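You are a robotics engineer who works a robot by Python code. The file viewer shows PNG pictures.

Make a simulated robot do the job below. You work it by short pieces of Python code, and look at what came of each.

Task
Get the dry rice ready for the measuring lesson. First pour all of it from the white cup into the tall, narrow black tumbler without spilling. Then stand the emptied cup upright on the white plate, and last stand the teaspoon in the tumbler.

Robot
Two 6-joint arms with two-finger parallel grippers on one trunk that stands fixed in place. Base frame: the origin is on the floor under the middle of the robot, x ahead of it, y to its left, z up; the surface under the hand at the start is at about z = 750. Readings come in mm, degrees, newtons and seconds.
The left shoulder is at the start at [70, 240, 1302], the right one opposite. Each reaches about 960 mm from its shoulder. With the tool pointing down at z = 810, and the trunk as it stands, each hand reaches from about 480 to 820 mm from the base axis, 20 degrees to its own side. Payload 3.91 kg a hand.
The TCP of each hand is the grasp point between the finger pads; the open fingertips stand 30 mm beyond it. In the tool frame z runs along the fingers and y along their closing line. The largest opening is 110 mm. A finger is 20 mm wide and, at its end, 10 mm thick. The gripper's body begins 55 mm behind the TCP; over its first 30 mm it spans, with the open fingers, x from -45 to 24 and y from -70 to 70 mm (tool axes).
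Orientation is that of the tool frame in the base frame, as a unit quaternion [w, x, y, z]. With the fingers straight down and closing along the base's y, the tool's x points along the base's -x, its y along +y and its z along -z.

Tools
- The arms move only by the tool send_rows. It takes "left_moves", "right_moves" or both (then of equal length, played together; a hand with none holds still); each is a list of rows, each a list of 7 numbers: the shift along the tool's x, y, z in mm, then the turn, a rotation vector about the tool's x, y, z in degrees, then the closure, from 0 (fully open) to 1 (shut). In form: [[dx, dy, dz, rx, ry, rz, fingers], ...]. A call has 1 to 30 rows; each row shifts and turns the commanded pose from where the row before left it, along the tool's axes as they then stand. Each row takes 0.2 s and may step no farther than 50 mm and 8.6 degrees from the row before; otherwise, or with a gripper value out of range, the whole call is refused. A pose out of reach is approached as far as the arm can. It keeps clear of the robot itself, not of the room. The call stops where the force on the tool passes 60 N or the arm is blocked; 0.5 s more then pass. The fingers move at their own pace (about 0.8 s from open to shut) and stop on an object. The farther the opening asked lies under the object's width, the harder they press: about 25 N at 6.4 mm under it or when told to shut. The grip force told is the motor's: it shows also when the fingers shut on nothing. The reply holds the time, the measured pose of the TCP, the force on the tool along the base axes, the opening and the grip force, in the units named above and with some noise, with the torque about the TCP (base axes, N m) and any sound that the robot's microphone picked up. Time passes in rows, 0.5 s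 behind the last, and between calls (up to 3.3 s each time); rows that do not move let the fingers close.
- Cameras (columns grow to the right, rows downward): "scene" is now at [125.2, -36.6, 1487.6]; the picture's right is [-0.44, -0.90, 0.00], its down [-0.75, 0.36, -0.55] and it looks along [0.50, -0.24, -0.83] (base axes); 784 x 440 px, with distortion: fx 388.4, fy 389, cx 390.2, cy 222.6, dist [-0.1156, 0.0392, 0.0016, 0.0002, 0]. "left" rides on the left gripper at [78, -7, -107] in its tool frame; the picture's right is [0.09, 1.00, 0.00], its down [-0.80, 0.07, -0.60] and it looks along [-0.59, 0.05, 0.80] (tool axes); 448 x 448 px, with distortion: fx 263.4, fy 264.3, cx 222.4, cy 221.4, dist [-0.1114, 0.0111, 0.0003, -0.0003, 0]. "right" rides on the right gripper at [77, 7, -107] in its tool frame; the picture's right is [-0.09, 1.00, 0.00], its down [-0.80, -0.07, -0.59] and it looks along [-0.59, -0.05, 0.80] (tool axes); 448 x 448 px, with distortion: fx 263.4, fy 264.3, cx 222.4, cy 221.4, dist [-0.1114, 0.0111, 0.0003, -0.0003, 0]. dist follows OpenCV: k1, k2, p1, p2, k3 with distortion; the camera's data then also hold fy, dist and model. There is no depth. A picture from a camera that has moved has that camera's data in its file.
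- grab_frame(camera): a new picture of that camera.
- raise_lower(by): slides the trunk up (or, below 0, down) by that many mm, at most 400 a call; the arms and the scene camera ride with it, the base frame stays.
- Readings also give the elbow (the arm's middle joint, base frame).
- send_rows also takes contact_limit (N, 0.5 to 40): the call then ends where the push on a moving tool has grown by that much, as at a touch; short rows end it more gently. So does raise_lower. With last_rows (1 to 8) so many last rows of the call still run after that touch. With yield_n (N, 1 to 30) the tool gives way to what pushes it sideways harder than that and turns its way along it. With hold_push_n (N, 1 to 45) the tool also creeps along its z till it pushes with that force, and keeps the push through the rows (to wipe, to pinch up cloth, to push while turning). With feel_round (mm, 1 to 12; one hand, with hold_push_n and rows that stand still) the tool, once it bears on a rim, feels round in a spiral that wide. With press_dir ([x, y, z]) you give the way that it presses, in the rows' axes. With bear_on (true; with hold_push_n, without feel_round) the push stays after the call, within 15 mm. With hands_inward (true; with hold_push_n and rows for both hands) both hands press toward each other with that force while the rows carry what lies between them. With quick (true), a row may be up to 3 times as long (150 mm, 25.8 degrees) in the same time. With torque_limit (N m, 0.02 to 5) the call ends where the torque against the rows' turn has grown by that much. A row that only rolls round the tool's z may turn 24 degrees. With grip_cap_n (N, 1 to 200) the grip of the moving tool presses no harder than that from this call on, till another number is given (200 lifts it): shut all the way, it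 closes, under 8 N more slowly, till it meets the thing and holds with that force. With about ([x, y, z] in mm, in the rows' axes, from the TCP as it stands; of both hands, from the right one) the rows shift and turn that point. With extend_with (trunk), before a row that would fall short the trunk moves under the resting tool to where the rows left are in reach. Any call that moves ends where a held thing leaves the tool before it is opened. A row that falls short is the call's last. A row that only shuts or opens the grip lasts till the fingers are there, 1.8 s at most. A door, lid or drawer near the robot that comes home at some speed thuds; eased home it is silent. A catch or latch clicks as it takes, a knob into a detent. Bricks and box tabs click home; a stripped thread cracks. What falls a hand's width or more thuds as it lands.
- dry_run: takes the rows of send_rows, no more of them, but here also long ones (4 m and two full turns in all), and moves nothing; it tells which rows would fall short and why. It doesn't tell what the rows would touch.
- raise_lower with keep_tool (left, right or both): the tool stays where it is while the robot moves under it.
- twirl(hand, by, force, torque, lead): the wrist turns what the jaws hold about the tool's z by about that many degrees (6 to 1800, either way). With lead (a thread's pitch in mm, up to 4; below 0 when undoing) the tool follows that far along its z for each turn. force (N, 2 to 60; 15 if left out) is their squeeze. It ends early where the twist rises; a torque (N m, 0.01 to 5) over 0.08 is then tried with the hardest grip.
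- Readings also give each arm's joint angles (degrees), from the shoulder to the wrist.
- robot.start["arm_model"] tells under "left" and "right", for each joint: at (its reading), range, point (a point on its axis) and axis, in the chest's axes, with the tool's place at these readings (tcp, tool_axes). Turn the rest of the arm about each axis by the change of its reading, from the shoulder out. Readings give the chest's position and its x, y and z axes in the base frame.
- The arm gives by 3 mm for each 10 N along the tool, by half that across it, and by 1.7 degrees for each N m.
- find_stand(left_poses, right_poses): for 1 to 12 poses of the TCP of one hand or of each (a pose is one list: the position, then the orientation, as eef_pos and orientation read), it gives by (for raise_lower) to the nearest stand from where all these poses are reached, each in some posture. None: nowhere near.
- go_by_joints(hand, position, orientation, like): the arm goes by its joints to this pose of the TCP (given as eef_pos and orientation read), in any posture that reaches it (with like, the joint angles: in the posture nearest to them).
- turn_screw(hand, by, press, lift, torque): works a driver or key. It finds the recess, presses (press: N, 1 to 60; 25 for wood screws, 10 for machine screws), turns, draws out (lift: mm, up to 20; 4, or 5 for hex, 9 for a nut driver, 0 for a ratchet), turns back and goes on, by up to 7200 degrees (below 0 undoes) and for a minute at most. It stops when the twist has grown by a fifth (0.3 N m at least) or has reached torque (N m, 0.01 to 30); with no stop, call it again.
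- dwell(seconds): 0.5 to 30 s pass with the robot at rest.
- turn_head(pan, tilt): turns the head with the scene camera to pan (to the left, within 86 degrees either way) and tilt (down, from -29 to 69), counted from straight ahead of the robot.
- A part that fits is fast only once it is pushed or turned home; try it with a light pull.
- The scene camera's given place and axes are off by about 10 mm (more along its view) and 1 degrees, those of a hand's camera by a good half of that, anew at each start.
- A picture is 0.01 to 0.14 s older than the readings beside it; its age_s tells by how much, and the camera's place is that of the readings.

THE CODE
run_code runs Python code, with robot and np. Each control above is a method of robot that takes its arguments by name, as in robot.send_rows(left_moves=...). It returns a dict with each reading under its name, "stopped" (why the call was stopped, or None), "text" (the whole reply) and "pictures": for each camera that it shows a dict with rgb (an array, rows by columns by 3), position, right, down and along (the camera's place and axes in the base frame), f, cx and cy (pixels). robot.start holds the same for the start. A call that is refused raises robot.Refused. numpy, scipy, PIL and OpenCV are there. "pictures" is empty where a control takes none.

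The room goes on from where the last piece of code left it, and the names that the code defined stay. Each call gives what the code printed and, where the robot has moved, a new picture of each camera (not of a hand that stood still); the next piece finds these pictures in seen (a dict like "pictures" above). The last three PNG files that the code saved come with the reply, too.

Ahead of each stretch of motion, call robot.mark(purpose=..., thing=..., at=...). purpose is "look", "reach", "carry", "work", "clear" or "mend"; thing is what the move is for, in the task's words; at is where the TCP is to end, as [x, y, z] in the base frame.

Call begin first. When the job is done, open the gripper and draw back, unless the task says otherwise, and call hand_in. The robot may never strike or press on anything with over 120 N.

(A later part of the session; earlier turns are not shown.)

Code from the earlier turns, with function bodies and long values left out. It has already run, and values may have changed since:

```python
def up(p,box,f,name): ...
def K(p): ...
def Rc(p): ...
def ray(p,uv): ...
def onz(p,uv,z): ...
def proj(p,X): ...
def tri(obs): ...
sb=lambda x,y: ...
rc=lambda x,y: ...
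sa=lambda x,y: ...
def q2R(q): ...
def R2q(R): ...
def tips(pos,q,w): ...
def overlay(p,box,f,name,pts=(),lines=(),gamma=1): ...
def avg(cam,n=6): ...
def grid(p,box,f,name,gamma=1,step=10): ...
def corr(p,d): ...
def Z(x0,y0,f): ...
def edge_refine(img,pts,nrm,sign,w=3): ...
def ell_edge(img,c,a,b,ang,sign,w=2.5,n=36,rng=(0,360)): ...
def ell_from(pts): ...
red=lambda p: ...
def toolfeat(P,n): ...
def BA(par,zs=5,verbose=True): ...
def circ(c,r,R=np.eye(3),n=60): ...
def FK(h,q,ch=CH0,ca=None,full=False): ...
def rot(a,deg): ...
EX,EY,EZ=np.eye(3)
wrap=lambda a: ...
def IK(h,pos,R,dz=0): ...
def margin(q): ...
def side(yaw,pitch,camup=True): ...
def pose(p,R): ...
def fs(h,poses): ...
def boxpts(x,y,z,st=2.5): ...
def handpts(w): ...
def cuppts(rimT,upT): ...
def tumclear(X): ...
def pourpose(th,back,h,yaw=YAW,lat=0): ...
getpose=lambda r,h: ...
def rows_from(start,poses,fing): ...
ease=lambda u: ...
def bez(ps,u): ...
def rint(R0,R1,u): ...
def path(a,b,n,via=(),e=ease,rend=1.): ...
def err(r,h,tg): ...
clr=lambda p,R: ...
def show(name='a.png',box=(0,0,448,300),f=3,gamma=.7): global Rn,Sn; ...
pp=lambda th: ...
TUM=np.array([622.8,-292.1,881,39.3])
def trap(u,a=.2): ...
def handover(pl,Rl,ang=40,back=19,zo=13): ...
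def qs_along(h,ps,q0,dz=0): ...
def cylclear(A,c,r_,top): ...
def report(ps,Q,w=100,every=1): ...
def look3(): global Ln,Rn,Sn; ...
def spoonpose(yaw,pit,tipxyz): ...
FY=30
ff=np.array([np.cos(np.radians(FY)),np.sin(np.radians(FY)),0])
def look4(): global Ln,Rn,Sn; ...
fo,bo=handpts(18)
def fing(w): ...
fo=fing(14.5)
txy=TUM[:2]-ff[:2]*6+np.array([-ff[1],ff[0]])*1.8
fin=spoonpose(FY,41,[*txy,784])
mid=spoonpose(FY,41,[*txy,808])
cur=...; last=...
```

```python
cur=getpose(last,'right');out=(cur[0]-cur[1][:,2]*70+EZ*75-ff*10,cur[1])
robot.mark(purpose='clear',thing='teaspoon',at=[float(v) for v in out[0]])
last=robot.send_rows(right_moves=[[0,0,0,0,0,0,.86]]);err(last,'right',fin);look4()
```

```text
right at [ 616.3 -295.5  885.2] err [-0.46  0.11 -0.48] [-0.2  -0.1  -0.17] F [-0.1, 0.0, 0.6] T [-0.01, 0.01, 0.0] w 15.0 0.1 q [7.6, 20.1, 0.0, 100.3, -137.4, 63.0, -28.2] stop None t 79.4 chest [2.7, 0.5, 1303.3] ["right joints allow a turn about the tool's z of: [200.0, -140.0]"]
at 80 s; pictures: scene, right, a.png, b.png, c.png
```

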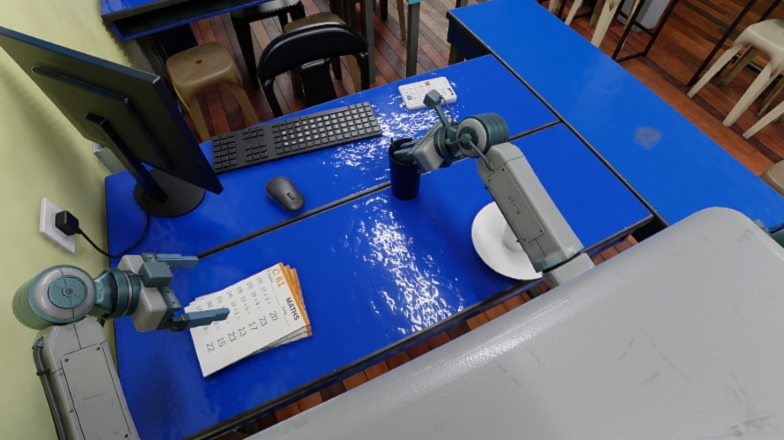

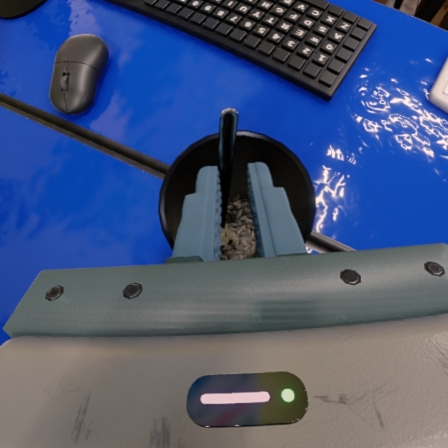

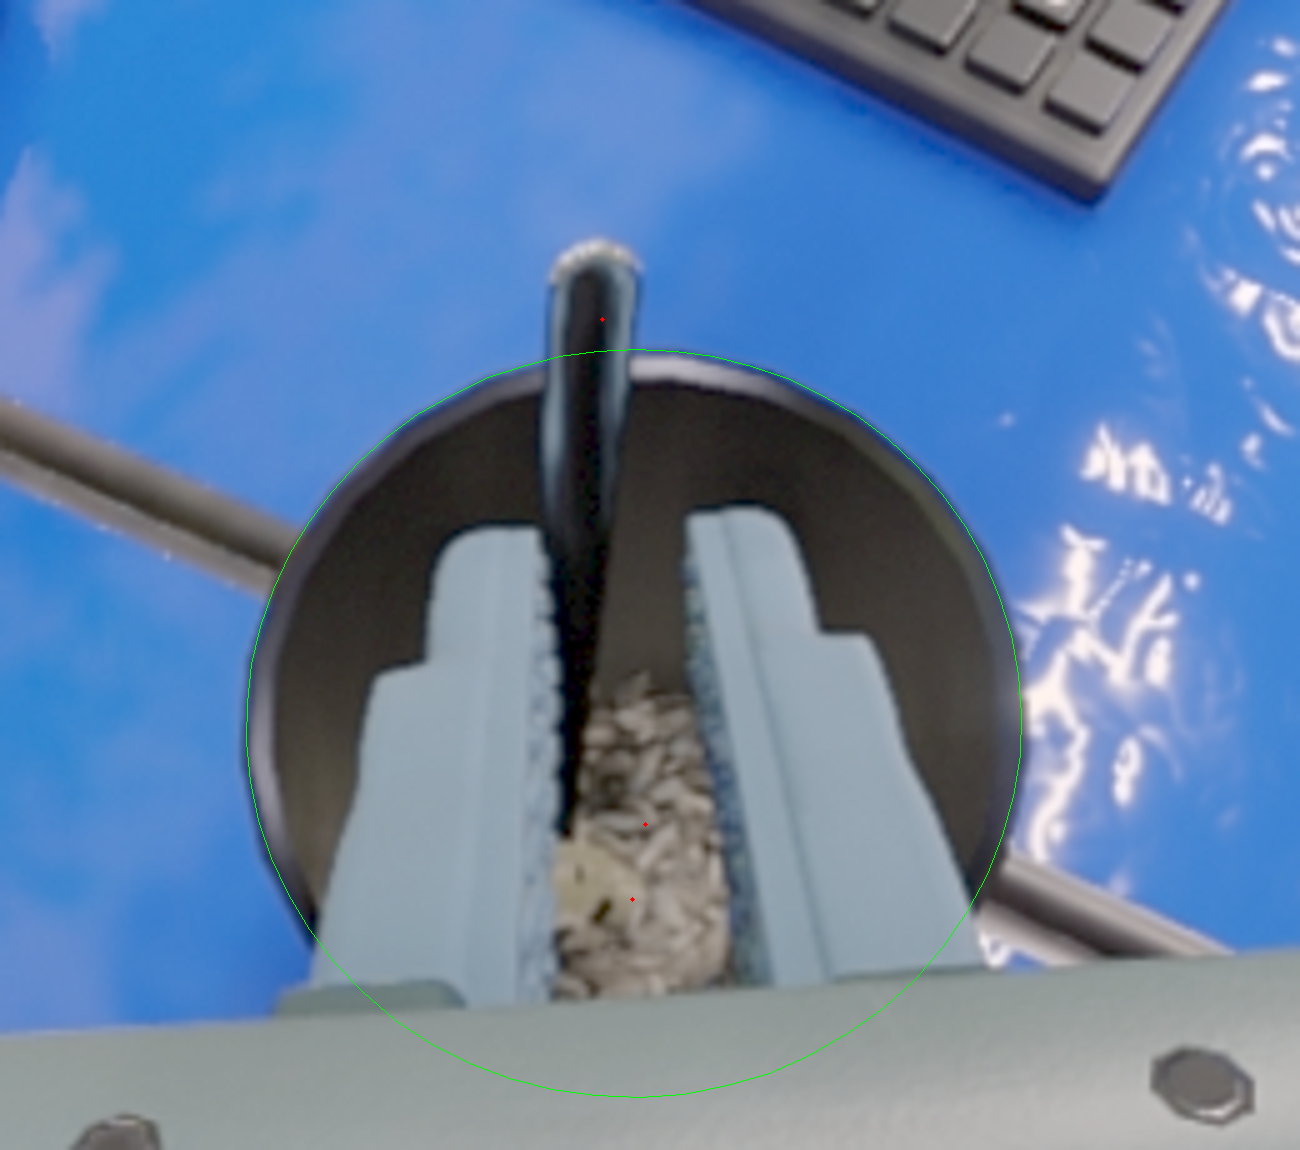

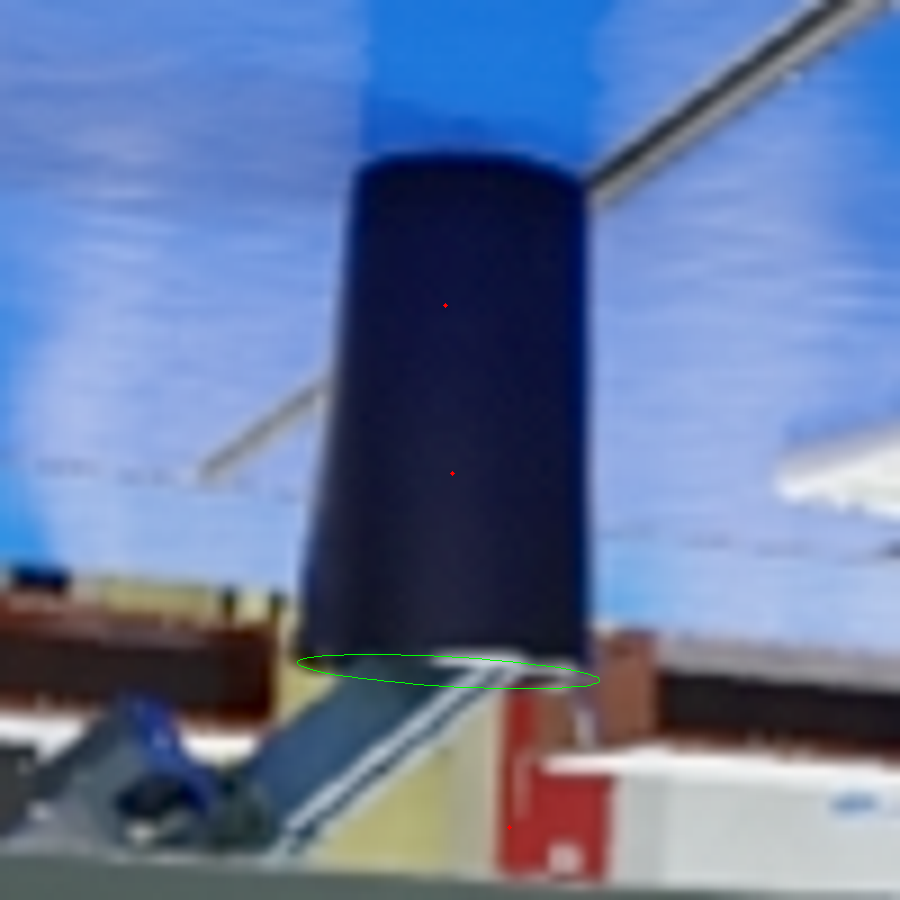

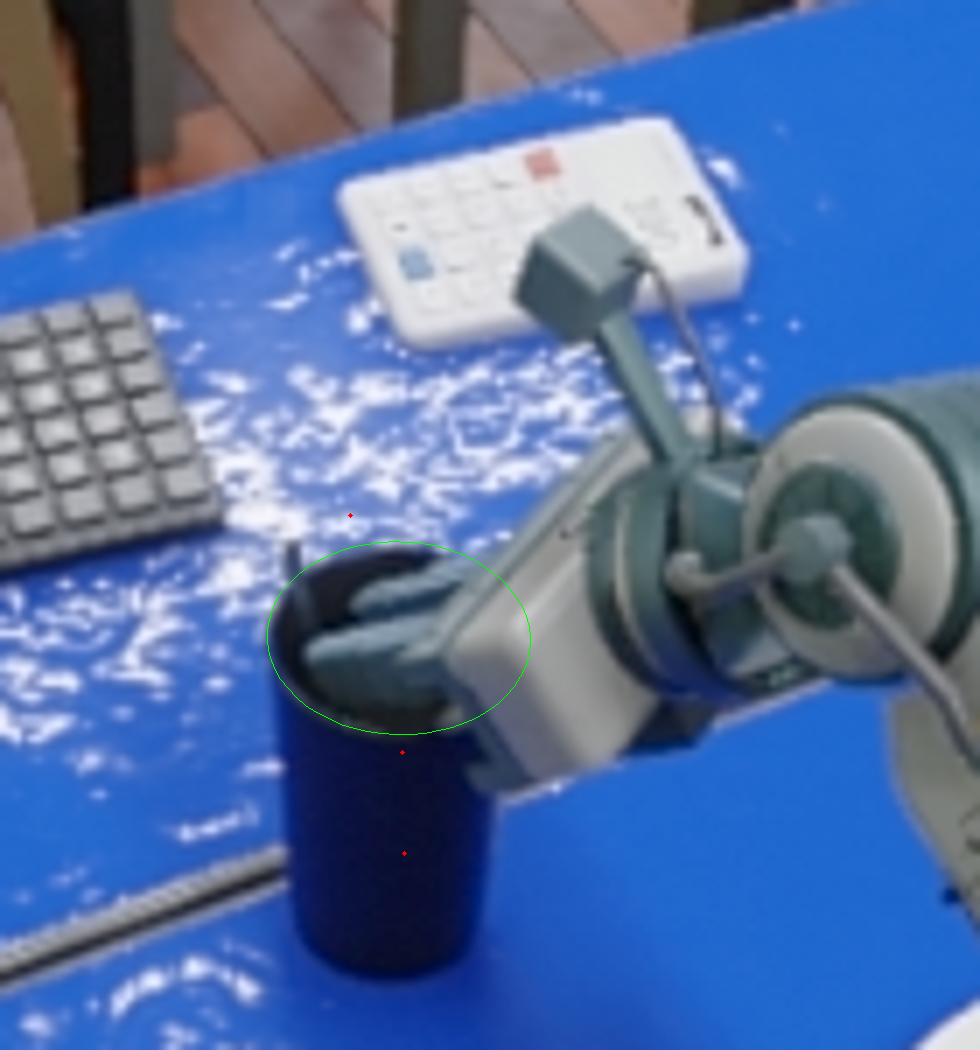

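```python
cur=getpose(last,'right')
ps=path(cur,out,10,via=[cur[0]-cur[1][:,2]*55+EZ*12])
g=[.86,.86,.86,.86,.86,.6,.3,0,0,0]
print([round(float(tumclear(p+fing(110*(1-g_))@R.T)),1) for (p,R),g_ in zip(ps,g)])
rows=rows_from(cur,ps,g);d=robot.dry_run(right_moves=rows)['text'];print(d)
if d.startswith('every'):
    last=robot.send_rows(right_moves=rows);err(last,'right',out)
Rn=avg('right',3);Ln=avg('left',3);Sn=avg('scene',3)
overlay(Rn,(130,110,350,280),6,'a.png',gamma=.6);overlay(Ln,(110,170,320,280),7,'b.png',gamma=.7);overlay(Sn,(300,100,600,300),5,'c.png',gamma=.8)
```

```text
[6.2, 7.6, 13.1, 17.8, 31.9, 50.7, 71.5, 91.5, 102.7, 106.9]
every row is in reach
right at [ 560.7 -325.2 1009. ] err [-0.45 -0.14  0.55] [ 0.08  0.29 -0.06] F [-0.4, -1.0, 0.7] T [-0.03, 0.0, -0.02] w 109.8 0.1 q [5.8, 37.3, 0.0, 118.6, -128.8, 69.7, -9.9] stop None t 82.6 chest [2.5, 0.2, 1303.3] ["right joints allow a turn about the tool's z of: [180.0, -160.0]"]
at 83 s; pictures: scene, right, a.png, b.png, c.png
```

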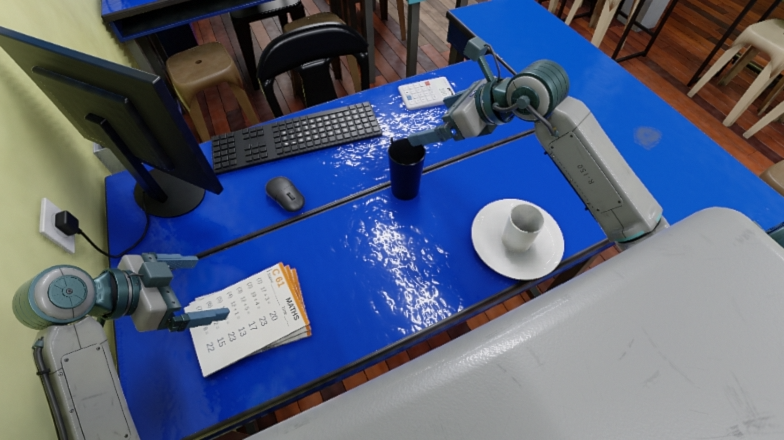

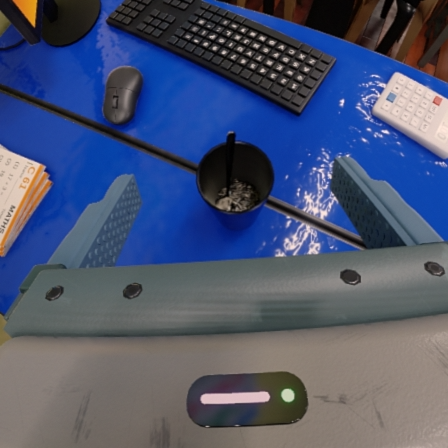

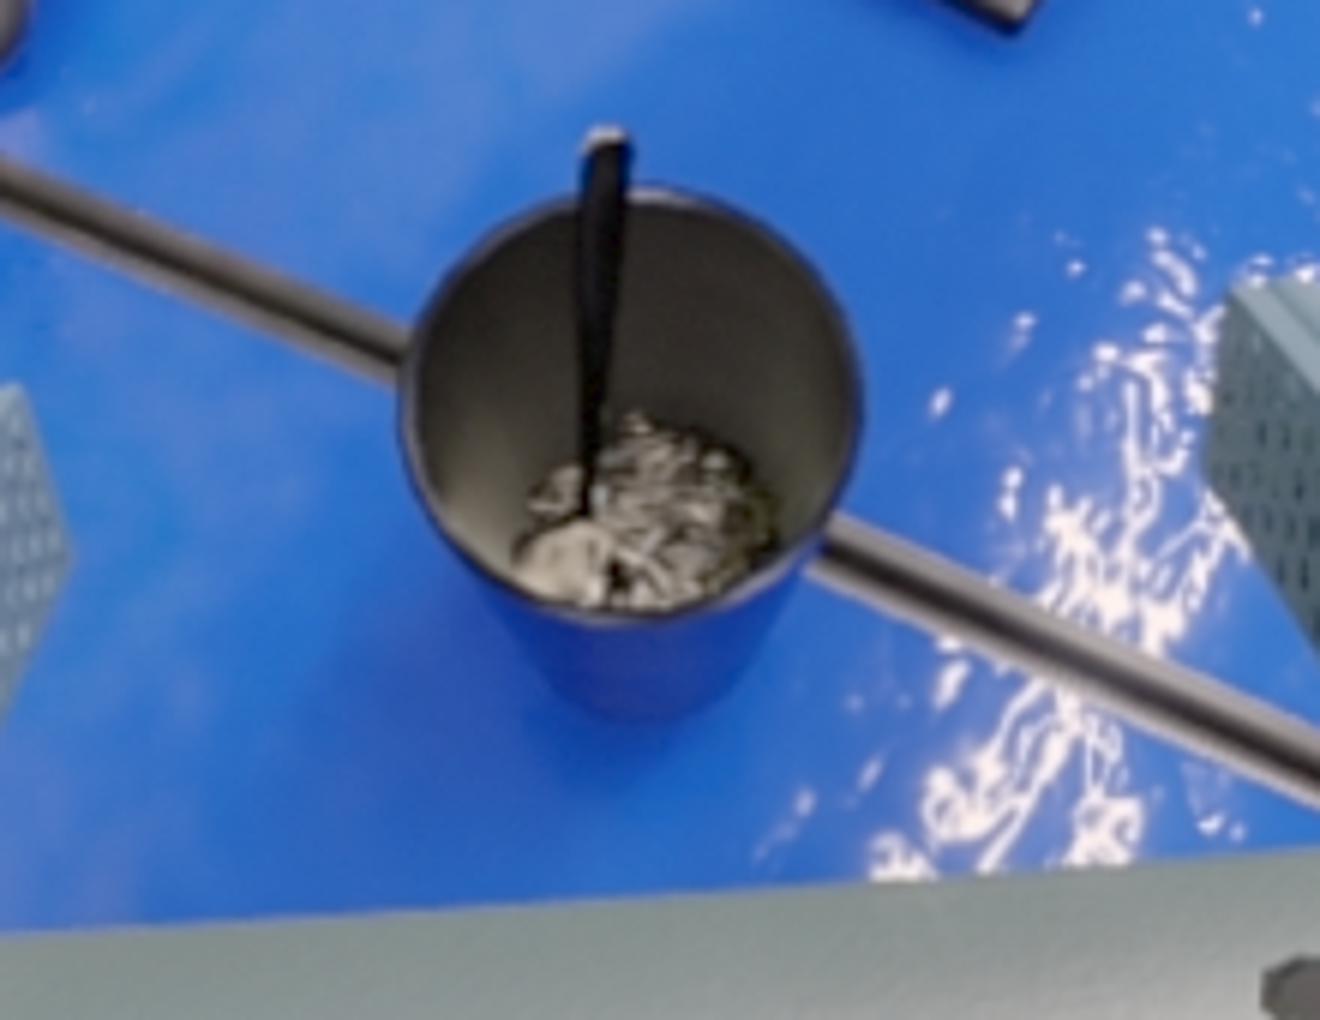

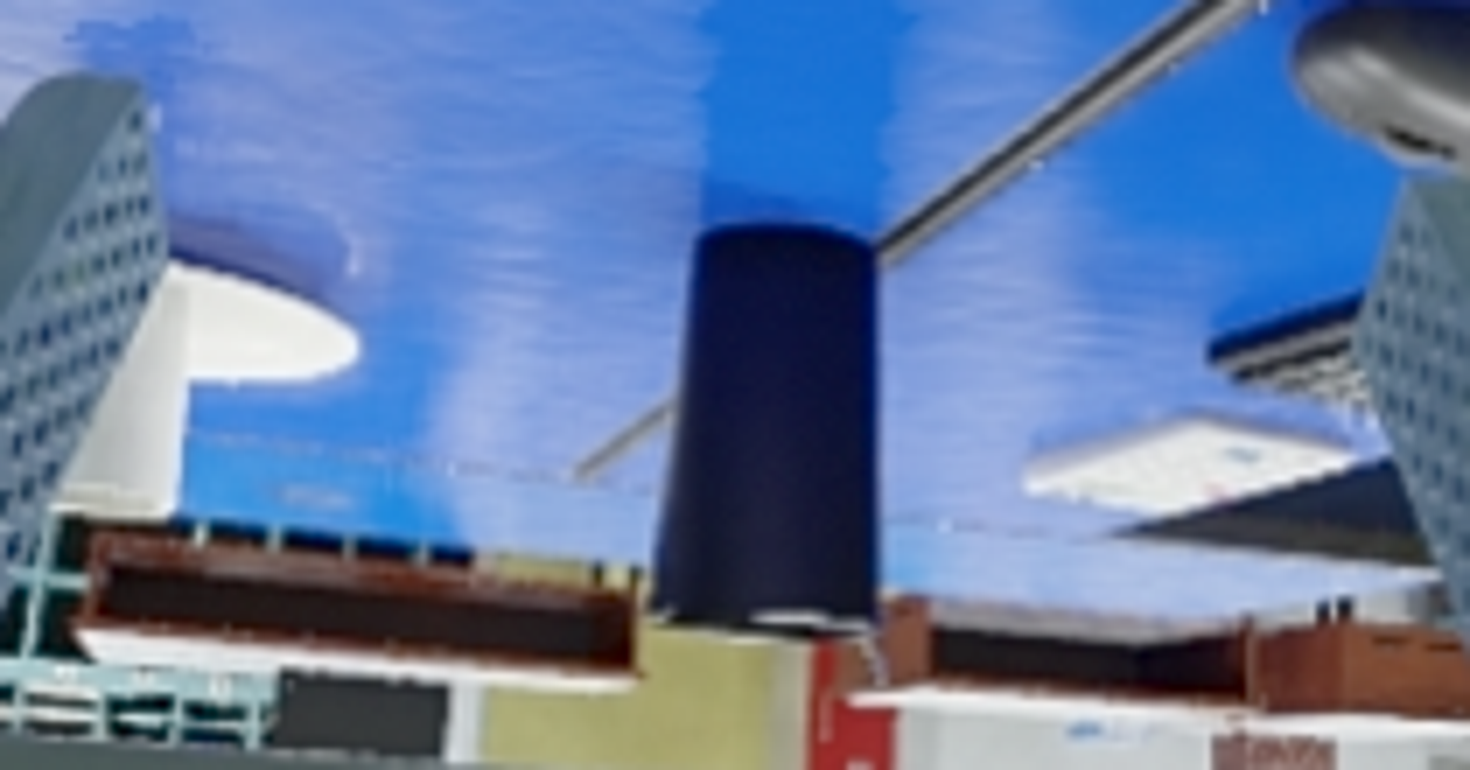

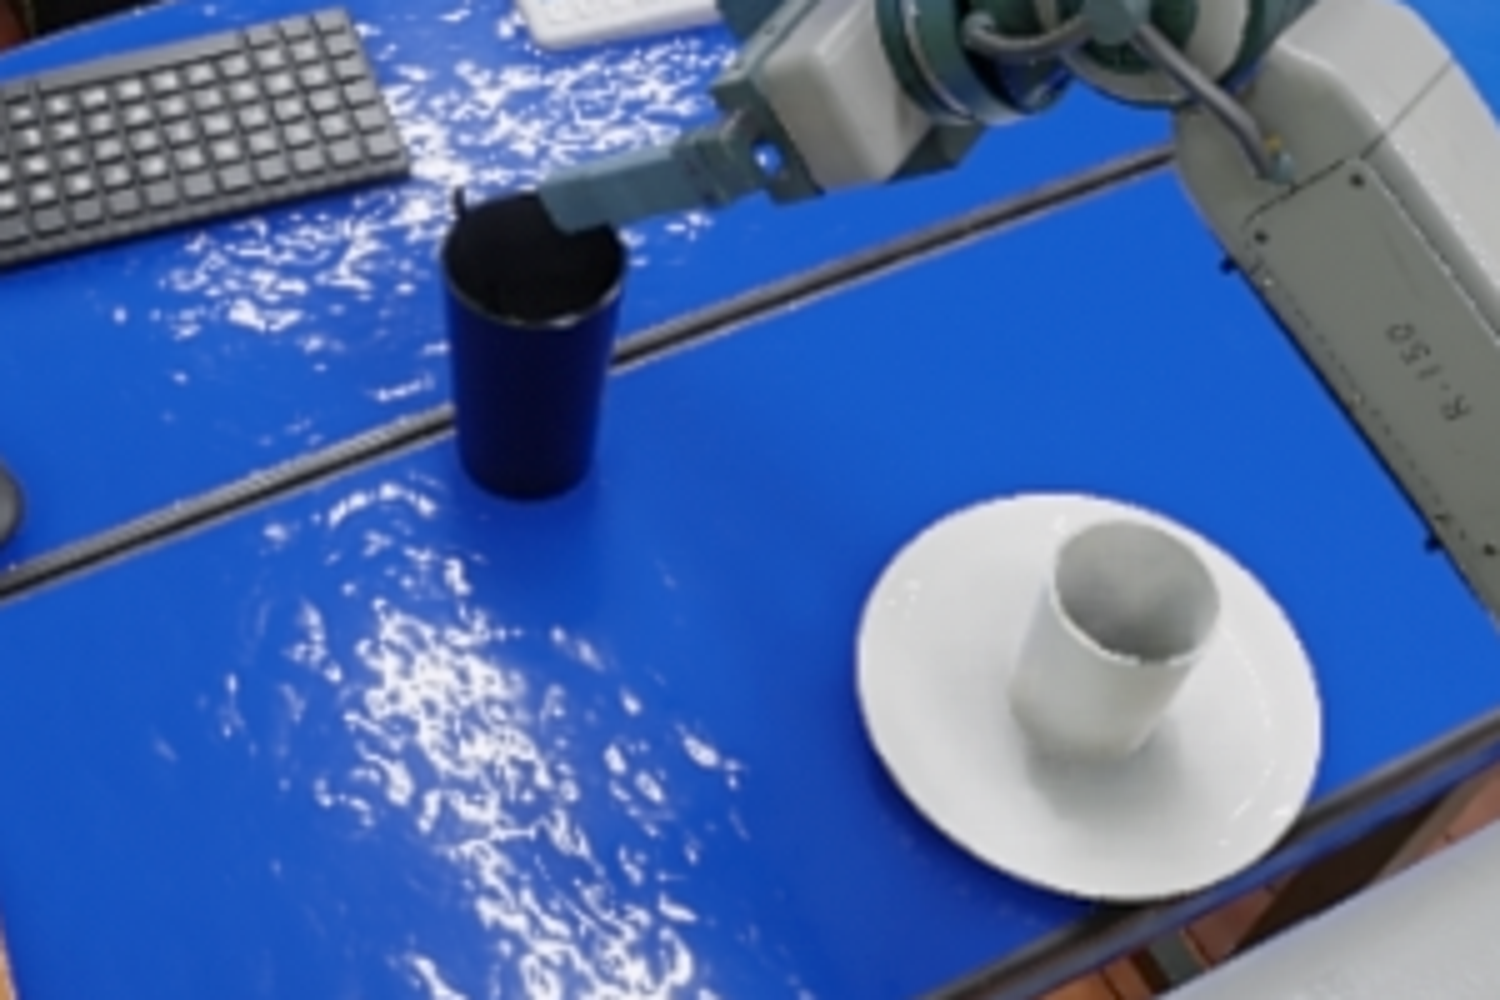

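Request:
hand_in()

```text
Handed in.
```

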